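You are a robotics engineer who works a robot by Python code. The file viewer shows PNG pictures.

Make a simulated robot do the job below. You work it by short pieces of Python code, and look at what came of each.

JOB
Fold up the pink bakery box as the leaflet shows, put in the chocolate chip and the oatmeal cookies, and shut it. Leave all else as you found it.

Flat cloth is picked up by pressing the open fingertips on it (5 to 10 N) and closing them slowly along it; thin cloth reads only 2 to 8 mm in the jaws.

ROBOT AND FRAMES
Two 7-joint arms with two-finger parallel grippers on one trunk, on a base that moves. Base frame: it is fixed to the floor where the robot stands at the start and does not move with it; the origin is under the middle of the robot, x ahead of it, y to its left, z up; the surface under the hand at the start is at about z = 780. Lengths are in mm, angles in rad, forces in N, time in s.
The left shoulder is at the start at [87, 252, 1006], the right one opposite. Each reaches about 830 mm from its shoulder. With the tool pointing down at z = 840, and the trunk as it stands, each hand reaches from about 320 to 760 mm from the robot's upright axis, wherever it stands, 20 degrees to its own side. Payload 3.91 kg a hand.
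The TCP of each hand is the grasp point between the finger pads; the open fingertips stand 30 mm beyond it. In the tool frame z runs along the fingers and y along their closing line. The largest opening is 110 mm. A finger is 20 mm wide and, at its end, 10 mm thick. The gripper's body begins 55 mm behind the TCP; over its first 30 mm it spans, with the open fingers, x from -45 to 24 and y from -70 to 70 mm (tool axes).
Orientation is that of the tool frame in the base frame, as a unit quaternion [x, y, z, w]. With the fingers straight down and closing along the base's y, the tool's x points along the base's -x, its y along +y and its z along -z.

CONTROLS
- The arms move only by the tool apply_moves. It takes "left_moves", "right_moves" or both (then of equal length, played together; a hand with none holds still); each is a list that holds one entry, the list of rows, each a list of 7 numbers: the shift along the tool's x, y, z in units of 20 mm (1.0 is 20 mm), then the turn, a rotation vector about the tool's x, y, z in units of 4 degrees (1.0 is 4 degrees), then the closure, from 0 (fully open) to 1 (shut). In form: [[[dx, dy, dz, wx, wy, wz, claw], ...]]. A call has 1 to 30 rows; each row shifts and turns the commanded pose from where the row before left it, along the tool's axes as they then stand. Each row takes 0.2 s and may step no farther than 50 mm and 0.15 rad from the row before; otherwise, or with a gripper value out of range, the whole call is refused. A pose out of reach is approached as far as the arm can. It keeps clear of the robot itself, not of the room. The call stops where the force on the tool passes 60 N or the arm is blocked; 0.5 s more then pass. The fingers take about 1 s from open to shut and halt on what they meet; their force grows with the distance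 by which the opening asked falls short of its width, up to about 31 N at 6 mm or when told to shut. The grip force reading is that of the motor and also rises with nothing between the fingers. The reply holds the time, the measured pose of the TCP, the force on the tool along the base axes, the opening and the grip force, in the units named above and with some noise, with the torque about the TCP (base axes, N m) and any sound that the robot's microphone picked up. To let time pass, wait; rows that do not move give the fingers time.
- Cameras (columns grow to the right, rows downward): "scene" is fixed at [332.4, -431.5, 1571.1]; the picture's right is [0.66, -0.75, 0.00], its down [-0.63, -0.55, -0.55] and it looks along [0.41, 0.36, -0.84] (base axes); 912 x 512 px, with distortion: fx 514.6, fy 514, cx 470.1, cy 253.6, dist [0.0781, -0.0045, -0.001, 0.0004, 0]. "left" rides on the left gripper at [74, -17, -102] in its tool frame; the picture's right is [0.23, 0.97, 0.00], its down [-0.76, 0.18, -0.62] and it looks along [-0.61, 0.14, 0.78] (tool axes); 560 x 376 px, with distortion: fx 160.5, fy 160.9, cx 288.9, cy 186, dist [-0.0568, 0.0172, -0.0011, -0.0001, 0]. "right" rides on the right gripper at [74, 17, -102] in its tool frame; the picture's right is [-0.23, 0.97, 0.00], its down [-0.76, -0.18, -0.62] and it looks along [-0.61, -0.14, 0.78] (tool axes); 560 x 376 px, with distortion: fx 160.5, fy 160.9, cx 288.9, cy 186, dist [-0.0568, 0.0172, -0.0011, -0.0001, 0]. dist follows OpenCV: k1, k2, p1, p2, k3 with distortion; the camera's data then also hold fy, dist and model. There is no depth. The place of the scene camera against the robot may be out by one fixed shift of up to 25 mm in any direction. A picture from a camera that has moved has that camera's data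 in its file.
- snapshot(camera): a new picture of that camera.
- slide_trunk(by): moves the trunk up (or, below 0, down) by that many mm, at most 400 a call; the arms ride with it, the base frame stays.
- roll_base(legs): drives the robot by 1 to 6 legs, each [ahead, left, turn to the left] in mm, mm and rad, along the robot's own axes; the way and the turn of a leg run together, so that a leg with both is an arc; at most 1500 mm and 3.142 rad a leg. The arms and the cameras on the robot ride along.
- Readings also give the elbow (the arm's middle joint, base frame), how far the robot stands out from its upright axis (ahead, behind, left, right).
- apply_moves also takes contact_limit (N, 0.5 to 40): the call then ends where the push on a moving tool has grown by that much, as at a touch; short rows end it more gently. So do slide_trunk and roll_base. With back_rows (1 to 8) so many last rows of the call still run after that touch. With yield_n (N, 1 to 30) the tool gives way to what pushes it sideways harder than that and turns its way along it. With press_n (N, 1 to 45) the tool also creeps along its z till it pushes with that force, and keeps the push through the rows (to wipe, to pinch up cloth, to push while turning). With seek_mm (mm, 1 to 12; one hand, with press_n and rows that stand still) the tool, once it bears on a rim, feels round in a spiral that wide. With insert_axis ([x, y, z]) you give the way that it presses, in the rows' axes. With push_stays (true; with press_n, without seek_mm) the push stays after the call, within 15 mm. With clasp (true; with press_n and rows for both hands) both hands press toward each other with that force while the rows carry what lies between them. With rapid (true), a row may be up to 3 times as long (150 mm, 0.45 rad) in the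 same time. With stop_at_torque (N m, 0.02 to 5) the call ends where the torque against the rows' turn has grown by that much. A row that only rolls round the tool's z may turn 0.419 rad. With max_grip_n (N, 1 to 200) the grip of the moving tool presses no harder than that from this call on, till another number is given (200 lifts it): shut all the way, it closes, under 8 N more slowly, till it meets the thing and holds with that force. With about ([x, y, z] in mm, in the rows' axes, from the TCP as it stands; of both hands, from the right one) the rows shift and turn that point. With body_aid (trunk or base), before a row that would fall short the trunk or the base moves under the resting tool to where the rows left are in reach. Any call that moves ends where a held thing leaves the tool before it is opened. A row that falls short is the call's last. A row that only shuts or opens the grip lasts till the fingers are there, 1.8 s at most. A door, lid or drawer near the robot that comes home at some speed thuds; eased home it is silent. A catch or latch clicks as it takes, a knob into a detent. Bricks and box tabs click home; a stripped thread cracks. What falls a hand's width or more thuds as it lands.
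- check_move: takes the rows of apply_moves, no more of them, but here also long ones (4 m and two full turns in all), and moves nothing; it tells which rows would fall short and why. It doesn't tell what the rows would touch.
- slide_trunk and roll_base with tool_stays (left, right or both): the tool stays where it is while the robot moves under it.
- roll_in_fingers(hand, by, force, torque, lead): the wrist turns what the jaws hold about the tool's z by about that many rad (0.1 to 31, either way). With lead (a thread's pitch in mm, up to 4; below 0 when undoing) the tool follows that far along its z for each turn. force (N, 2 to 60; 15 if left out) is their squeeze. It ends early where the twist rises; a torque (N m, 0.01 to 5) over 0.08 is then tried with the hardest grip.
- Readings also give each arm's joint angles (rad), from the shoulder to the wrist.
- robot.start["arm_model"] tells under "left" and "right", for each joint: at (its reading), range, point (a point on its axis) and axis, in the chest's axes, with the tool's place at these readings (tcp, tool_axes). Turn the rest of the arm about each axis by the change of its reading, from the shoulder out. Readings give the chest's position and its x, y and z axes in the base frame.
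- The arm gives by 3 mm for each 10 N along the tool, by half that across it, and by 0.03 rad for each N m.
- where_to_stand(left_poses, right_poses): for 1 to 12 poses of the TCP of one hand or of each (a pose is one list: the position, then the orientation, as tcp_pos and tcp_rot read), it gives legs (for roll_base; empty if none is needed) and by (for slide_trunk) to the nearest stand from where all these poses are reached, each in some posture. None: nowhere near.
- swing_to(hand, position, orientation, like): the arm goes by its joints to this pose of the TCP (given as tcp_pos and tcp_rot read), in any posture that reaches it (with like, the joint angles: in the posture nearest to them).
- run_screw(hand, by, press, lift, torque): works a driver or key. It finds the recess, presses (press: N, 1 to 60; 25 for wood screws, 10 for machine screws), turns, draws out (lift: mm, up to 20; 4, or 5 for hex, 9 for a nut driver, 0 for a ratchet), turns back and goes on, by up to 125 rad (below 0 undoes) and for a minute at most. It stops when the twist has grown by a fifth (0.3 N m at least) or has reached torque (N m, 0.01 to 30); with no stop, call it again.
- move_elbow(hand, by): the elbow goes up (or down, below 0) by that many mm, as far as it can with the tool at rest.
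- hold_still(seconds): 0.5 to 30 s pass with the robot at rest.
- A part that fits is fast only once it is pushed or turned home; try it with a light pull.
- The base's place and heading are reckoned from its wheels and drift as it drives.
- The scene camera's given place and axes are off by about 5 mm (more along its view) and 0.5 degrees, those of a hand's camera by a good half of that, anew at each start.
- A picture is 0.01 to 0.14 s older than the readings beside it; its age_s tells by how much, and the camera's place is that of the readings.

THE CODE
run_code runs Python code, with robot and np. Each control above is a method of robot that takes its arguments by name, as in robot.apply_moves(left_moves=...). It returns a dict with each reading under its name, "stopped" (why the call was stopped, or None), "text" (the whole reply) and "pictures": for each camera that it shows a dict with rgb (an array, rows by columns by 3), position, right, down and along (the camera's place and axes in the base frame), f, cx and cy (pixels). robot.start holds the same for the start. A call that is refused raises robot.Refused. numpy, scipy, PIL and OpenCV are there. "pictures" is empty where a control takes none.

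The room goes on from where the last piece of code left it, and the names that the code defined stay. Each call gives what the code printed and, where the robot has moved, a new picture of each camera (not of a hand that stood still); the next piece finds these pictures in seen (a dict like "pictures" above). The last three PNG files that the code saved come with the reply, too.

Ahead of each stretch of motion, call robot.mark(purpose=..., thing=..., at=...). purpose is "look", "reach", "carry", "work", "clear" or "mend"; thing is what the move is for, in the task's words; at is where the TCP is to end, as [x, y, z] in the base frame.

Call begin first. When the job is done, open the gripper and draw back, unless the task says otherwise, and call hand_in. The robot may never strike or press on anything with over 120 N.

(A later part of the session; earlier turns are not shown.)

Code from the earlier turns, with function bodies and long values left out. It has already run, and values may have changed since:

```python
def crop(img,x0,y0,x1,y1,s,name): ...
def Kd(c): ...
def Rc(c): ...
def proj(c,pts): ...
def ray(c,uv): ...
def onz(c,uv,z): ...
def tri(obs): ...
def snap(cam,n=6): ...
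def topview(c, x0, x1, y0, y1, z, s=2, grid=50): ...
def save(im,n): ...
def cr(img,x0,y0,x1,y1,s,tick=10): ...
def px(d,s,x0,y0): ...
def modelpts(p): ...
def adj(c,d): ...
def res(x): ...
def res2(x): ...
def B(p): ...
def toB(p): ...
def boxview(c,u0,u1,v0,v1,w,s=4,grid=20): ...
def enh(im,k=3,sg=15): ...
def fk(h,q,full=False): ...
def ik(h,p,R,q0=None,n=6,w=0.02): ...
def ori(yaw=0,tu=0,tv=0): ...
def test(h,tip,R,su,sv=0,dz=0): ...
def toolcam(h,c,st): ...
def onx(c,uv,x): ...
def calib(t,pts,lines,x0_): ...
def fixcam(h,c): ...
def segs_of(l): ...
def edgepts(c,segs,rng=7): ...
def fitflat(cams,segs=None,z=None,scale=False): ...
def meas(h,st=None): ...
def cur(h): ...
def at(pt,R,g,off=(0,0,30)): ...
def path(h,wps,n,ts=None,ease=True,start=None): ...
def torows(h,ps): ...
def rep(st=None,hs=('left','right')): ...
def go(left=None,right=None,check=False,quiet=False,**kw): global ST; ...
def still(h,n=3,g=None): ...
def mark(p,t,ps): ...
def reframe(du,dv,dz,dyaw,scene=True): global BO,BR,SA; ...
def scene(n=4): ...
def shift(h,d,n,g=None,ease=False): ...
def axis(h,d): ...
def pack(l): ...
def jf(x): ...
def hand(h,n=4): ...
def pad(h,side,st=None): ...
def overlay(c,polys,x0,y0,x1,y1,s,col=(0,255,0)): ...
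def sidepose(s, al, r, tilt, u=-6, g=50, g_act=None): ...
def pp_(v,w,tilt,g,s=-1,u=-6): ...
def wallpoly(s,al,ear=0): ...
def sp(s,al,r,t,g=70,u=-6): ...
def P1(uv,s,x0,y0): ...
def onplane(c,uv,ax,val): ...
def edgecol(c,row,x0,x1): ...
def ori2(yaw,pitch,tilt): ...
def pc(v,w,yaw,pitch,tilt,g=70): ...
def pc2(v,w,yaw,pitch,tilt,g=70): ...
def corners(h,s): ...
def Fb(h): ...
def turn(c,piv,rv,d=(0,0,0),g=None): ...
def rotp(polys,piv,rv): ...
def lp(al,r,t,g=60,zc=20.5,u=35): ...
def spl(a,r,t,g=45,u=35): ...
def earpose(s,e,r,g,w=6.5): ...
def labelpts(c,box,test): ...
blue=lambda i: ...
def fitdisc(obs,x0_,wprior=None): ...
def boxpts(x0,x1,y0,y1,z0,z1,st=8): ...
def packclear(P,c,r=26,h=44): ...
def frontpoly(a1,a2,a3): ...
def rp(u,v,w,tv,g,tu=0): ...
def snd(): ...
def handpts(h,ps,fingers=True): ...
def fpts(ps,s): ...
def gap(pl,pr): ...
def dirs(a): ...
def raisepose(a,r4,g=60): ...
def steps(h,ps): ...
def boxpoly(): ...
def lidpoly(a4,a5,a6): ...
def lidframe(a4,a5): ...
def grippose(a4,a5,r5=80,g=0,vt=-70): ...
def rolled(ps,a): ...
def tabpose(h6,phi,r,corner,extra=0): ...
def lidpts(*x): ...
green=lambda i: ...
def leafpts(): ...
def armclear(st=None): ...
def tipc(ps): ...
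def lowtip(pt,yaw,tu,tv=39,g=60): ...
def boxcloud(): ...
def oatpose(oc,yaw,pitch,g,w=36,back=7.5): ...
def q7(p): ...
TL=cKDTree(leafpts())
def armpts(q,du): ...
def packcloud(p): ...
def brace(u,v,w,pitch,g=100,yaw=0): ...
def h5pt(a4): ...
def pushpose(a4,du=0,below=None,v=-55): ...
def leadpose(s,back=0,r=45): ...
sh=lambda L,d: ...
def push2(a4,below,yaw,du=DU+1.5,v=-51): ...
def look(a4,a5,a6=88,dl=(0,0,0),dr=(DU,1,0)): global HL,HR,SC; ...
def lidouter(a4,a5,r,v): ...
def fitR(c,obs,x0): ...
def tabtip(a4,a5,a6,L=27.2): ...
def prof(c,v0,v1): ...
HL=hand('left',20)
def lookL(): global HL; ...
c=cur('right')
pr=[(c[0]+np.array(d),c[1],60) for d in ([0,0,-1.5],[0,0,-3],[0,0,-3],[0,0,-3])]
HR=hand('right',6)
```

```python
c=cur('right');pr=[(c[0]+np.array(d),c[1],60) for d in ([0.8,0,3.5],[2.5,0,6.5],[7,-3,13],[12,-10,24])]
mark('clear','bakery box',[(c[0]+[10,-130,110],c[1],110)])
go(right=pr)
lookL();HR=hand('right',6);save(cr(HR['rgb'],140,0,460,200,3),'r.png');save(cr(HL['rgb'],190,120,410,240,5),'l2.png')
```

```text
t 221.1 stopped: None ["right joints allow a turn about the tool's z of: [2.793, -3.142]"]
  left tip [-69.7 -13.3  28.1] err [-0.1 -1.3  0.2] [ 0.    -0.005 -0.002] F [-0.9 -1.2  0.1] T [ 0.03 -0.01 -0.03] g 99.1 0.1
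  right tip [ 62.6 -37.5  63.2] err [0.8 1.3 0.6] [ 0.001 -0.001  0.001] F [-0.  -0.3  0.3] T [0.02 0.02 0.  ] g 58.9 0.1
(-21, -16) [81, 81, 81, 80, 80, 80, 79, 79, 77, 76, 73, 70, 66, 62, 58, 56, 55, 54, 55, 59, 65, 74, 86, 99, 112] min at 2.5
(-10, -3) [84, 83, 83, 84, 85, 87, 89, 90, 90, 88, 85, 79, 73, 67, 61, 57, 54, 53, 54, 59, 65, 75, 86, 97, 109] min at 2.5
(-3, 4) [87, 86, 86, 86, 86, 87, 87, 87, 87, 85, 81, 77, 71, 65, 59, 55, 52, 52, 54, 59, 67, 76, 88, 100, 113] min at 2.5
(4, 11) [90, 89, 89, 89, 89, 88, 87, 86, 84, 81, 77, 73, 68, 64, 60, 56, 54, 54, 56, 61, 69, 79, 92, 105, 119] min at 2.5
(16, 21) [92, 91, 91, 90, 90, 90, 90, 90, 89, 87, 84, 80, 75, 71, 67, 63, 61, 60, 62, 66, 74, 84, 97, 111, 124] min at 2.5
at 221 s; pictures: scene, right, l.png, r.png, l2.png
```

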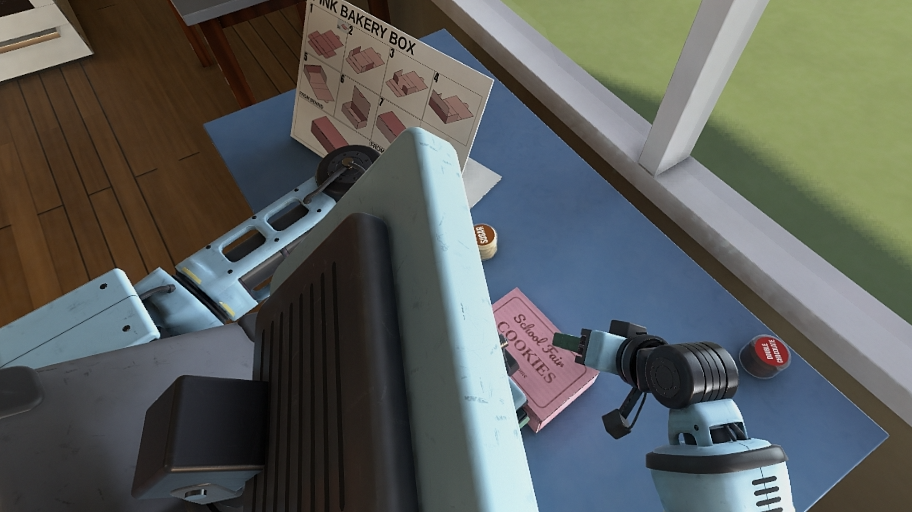

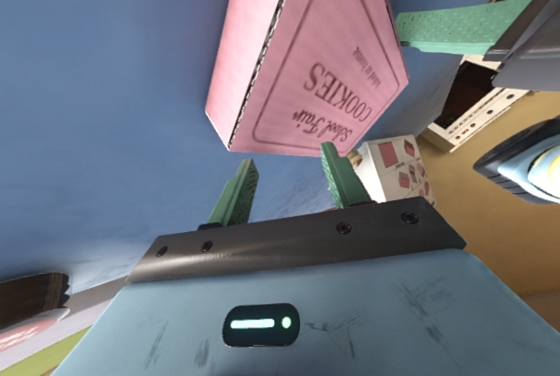

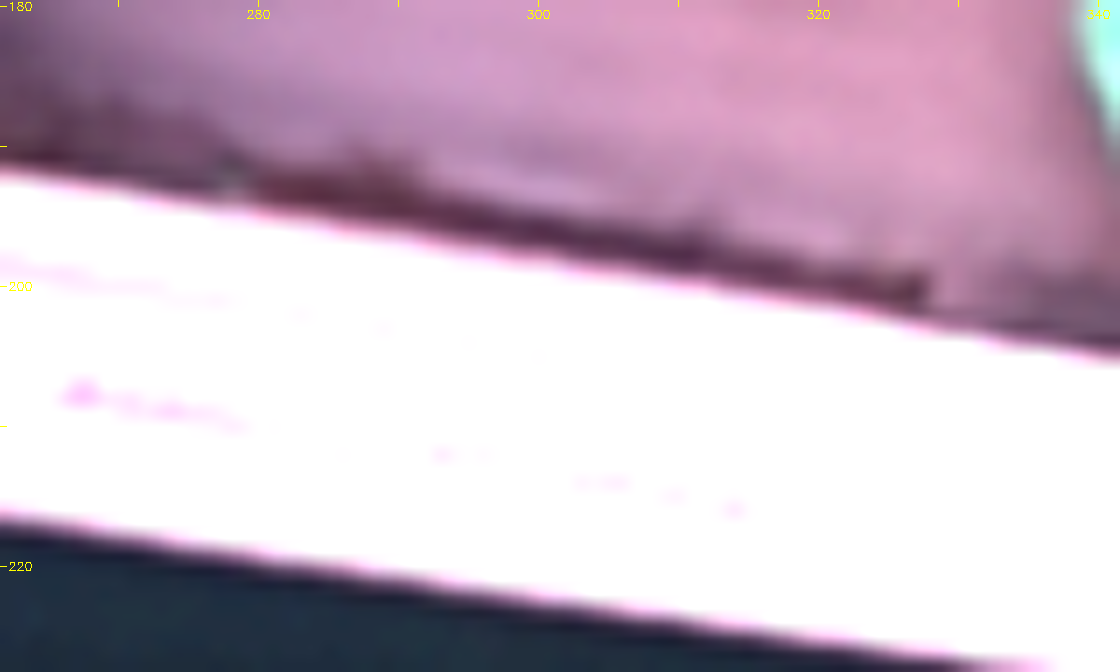

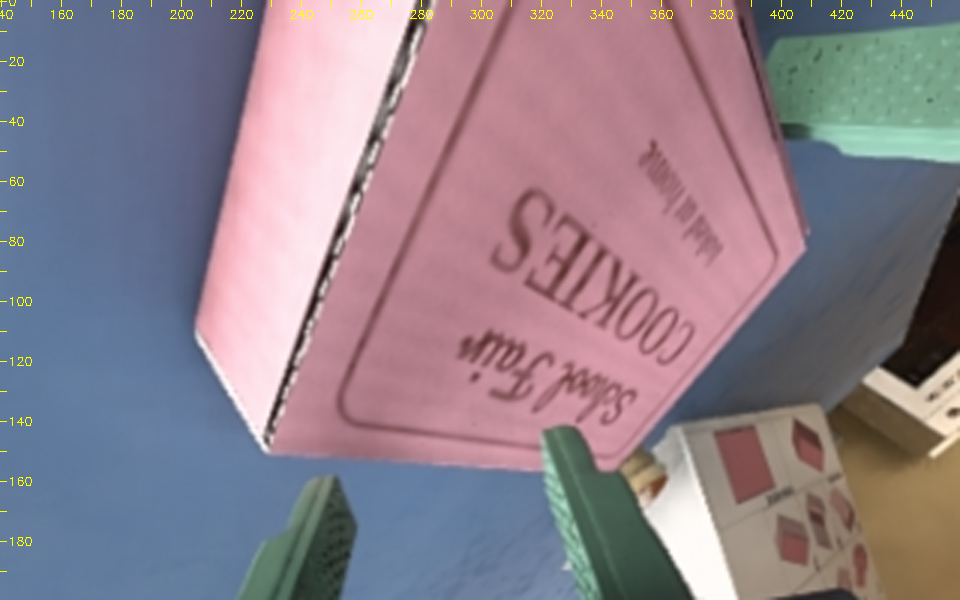

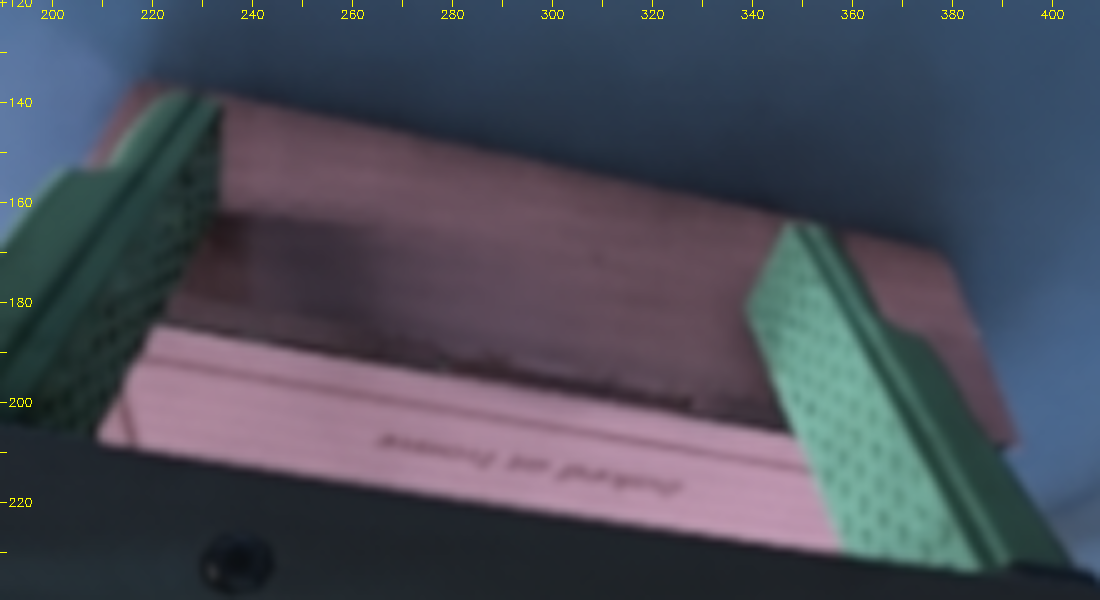

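```python
c=cur('right');pr=path('right',[(c[0]+[4,-30,40],c[1],75),(c[0]+[-25,-140,110],c[1],110)],9)
l=cur('left');pl=path('left',[(l[0]+[-16,0,18],l[1],103),(l[0]+[-30,40,80],ori2(0,17,0),110),(l[0]+[-35,100,115],ori2(0,20,0),110)],9)
print(steps('left',pl),steps('right',pr),min(gap(pl,pr)),min(TL.query(handpts('left',p))[0].min() for p in pl))
t=go(pl,pr,check=True)
if t.startswith('every'):
    mark('clear','bakery box',pr);go(pl,pr)
    ST=robot.hold_still(seconds=2);rep()
    S=scene(6);save(cr(S['rgb'],280,0,860,460,2),'s.png');save(cr(hand('left',6)['rgb'],0,0,560,300,2),'l.png');save(cr(hand('right',6)['rgb'],140,0,500,240,3),'r.png')
```

```text
(np.float64(26.9), np.float64(0.024)) (np.float64(27.2), np.float64(0.0)) 55 237.5999758097108
every row is in reach
t 223.4 stopped: None ["left joints allow a turn about the tool's z of: [4.712, -1.222]", "right joints allow a turn about the tool's z of: [2.967, -3.316]"]
  left tip [-101.5   86.6  144.2] err [-0.4 -1.3  0.3] [-0.003 -0.004 -0.002] F [-0.3  0.8  0.1] T [ 0.02  0.02 -0.01] g 110.2 0.1
  right tip [  36.2 -177.6  174. ] err [-0.7  1.2  1.5] [-0.004 -0.    -0.002] F [-1.5 -0.3 -0.1] T [-0.01  0.02 -0.03] g 109.6 0.0
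t 225.4 stopped: None []
  left tip [-101.6   86.6  144.3] err [-0.4 -1.3  0.4] [-0.003 -0.    -0.002] F [0.8 0.5 0.1] T [-0.02 -0.03  0.02] g 110.2 0.0
  right tip [  36.4 -177.8  174. ] err [-0.5  1.   1.5] [-0.004 -0.    -0.002] F [-0.9  0.1  0.9] T [0.01 0.02 0.04] g 109.6 0.1
at 225 s; pictures: scene, right, left, s.png, l.png, r.png
```

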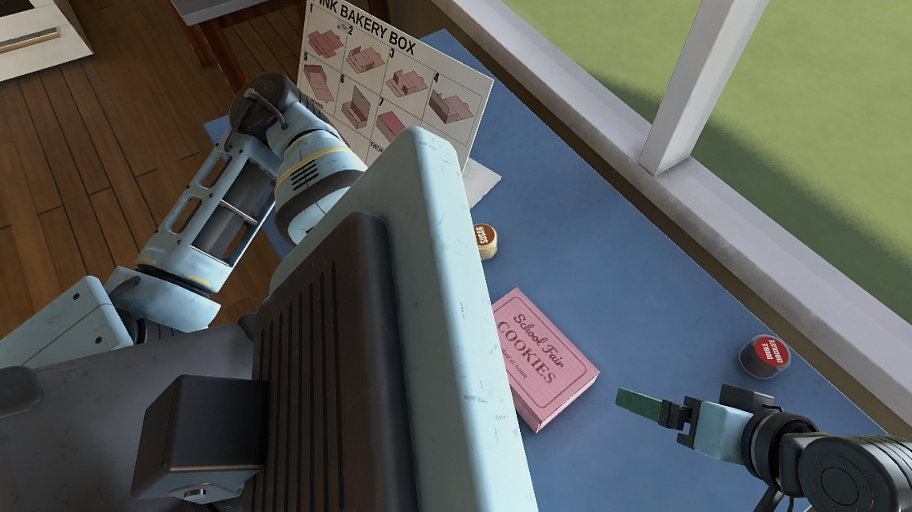

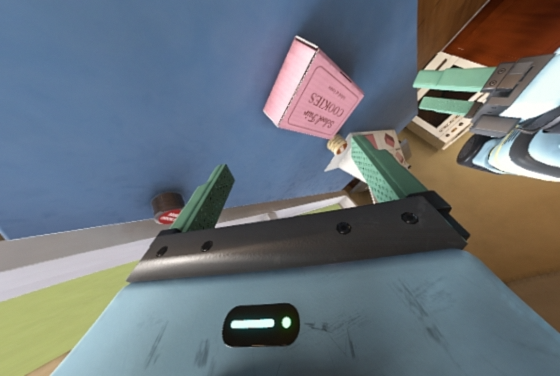

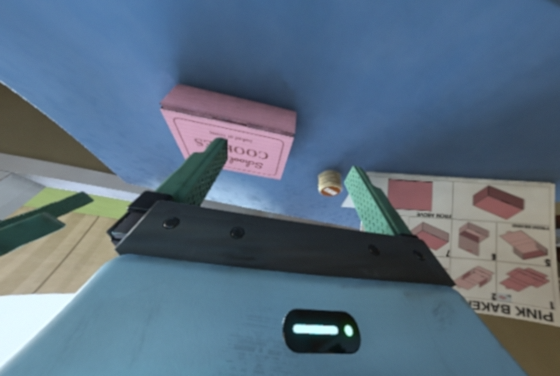

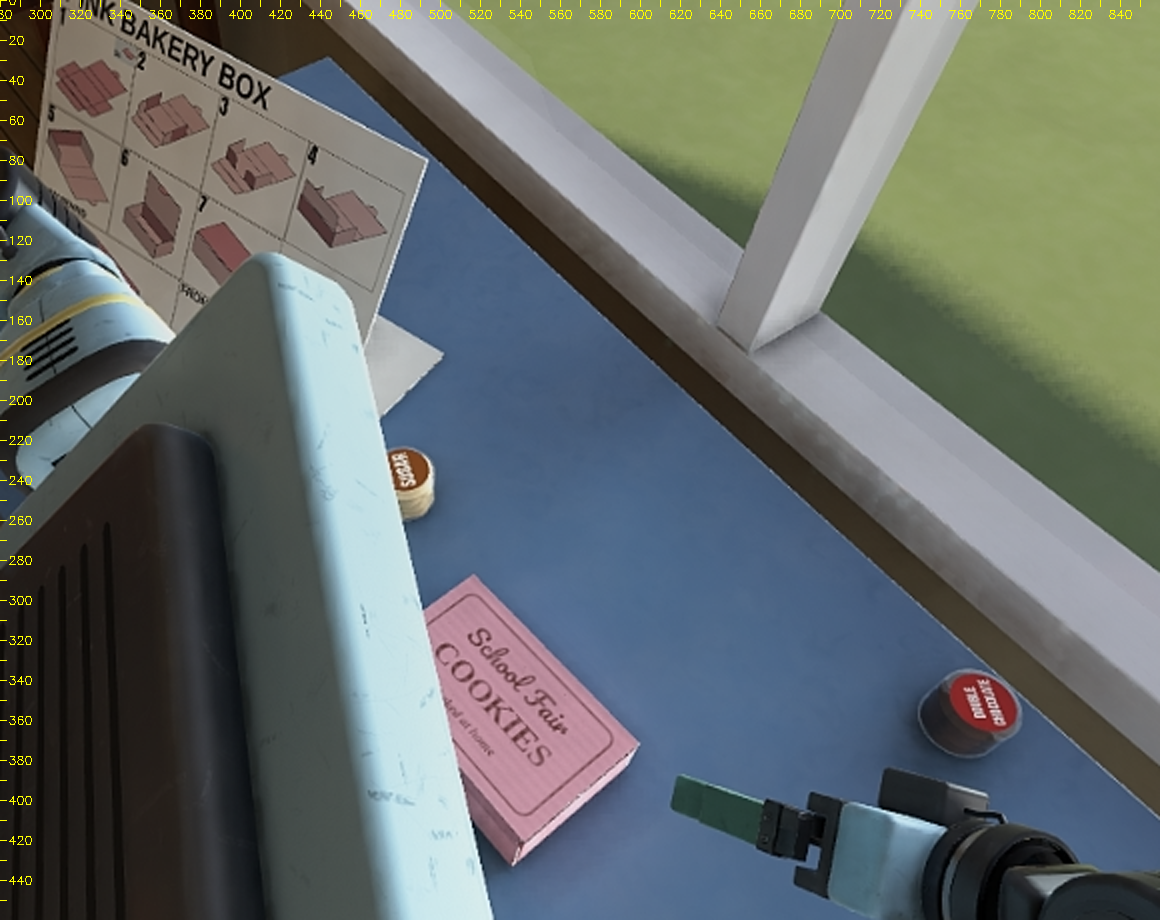

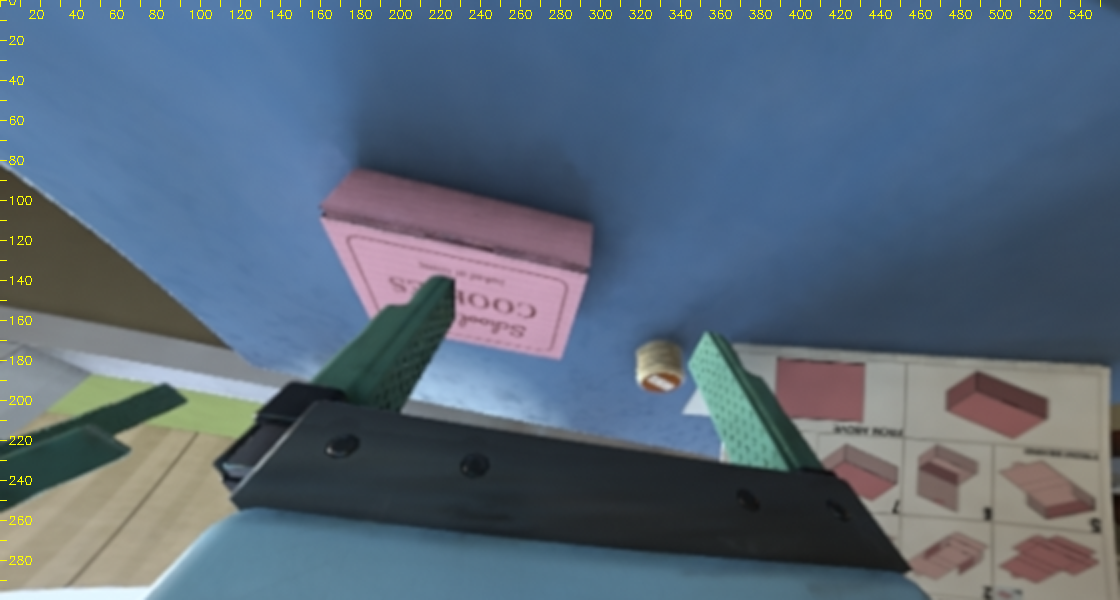

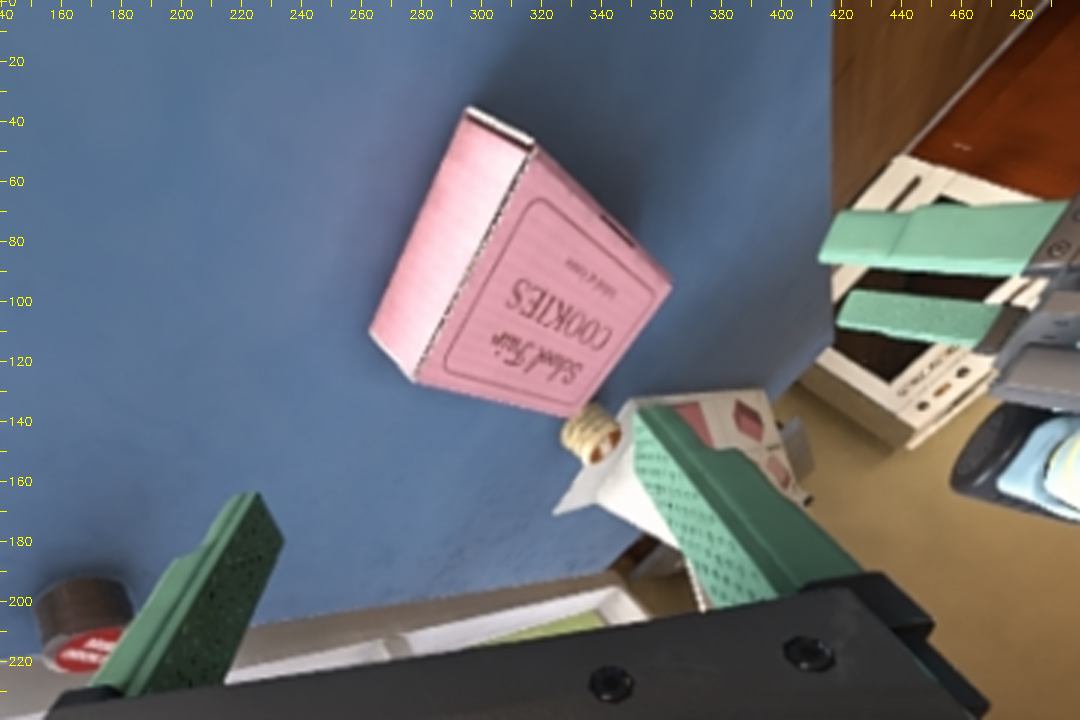

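Request:
hand_in()

```text
Handed in.
```

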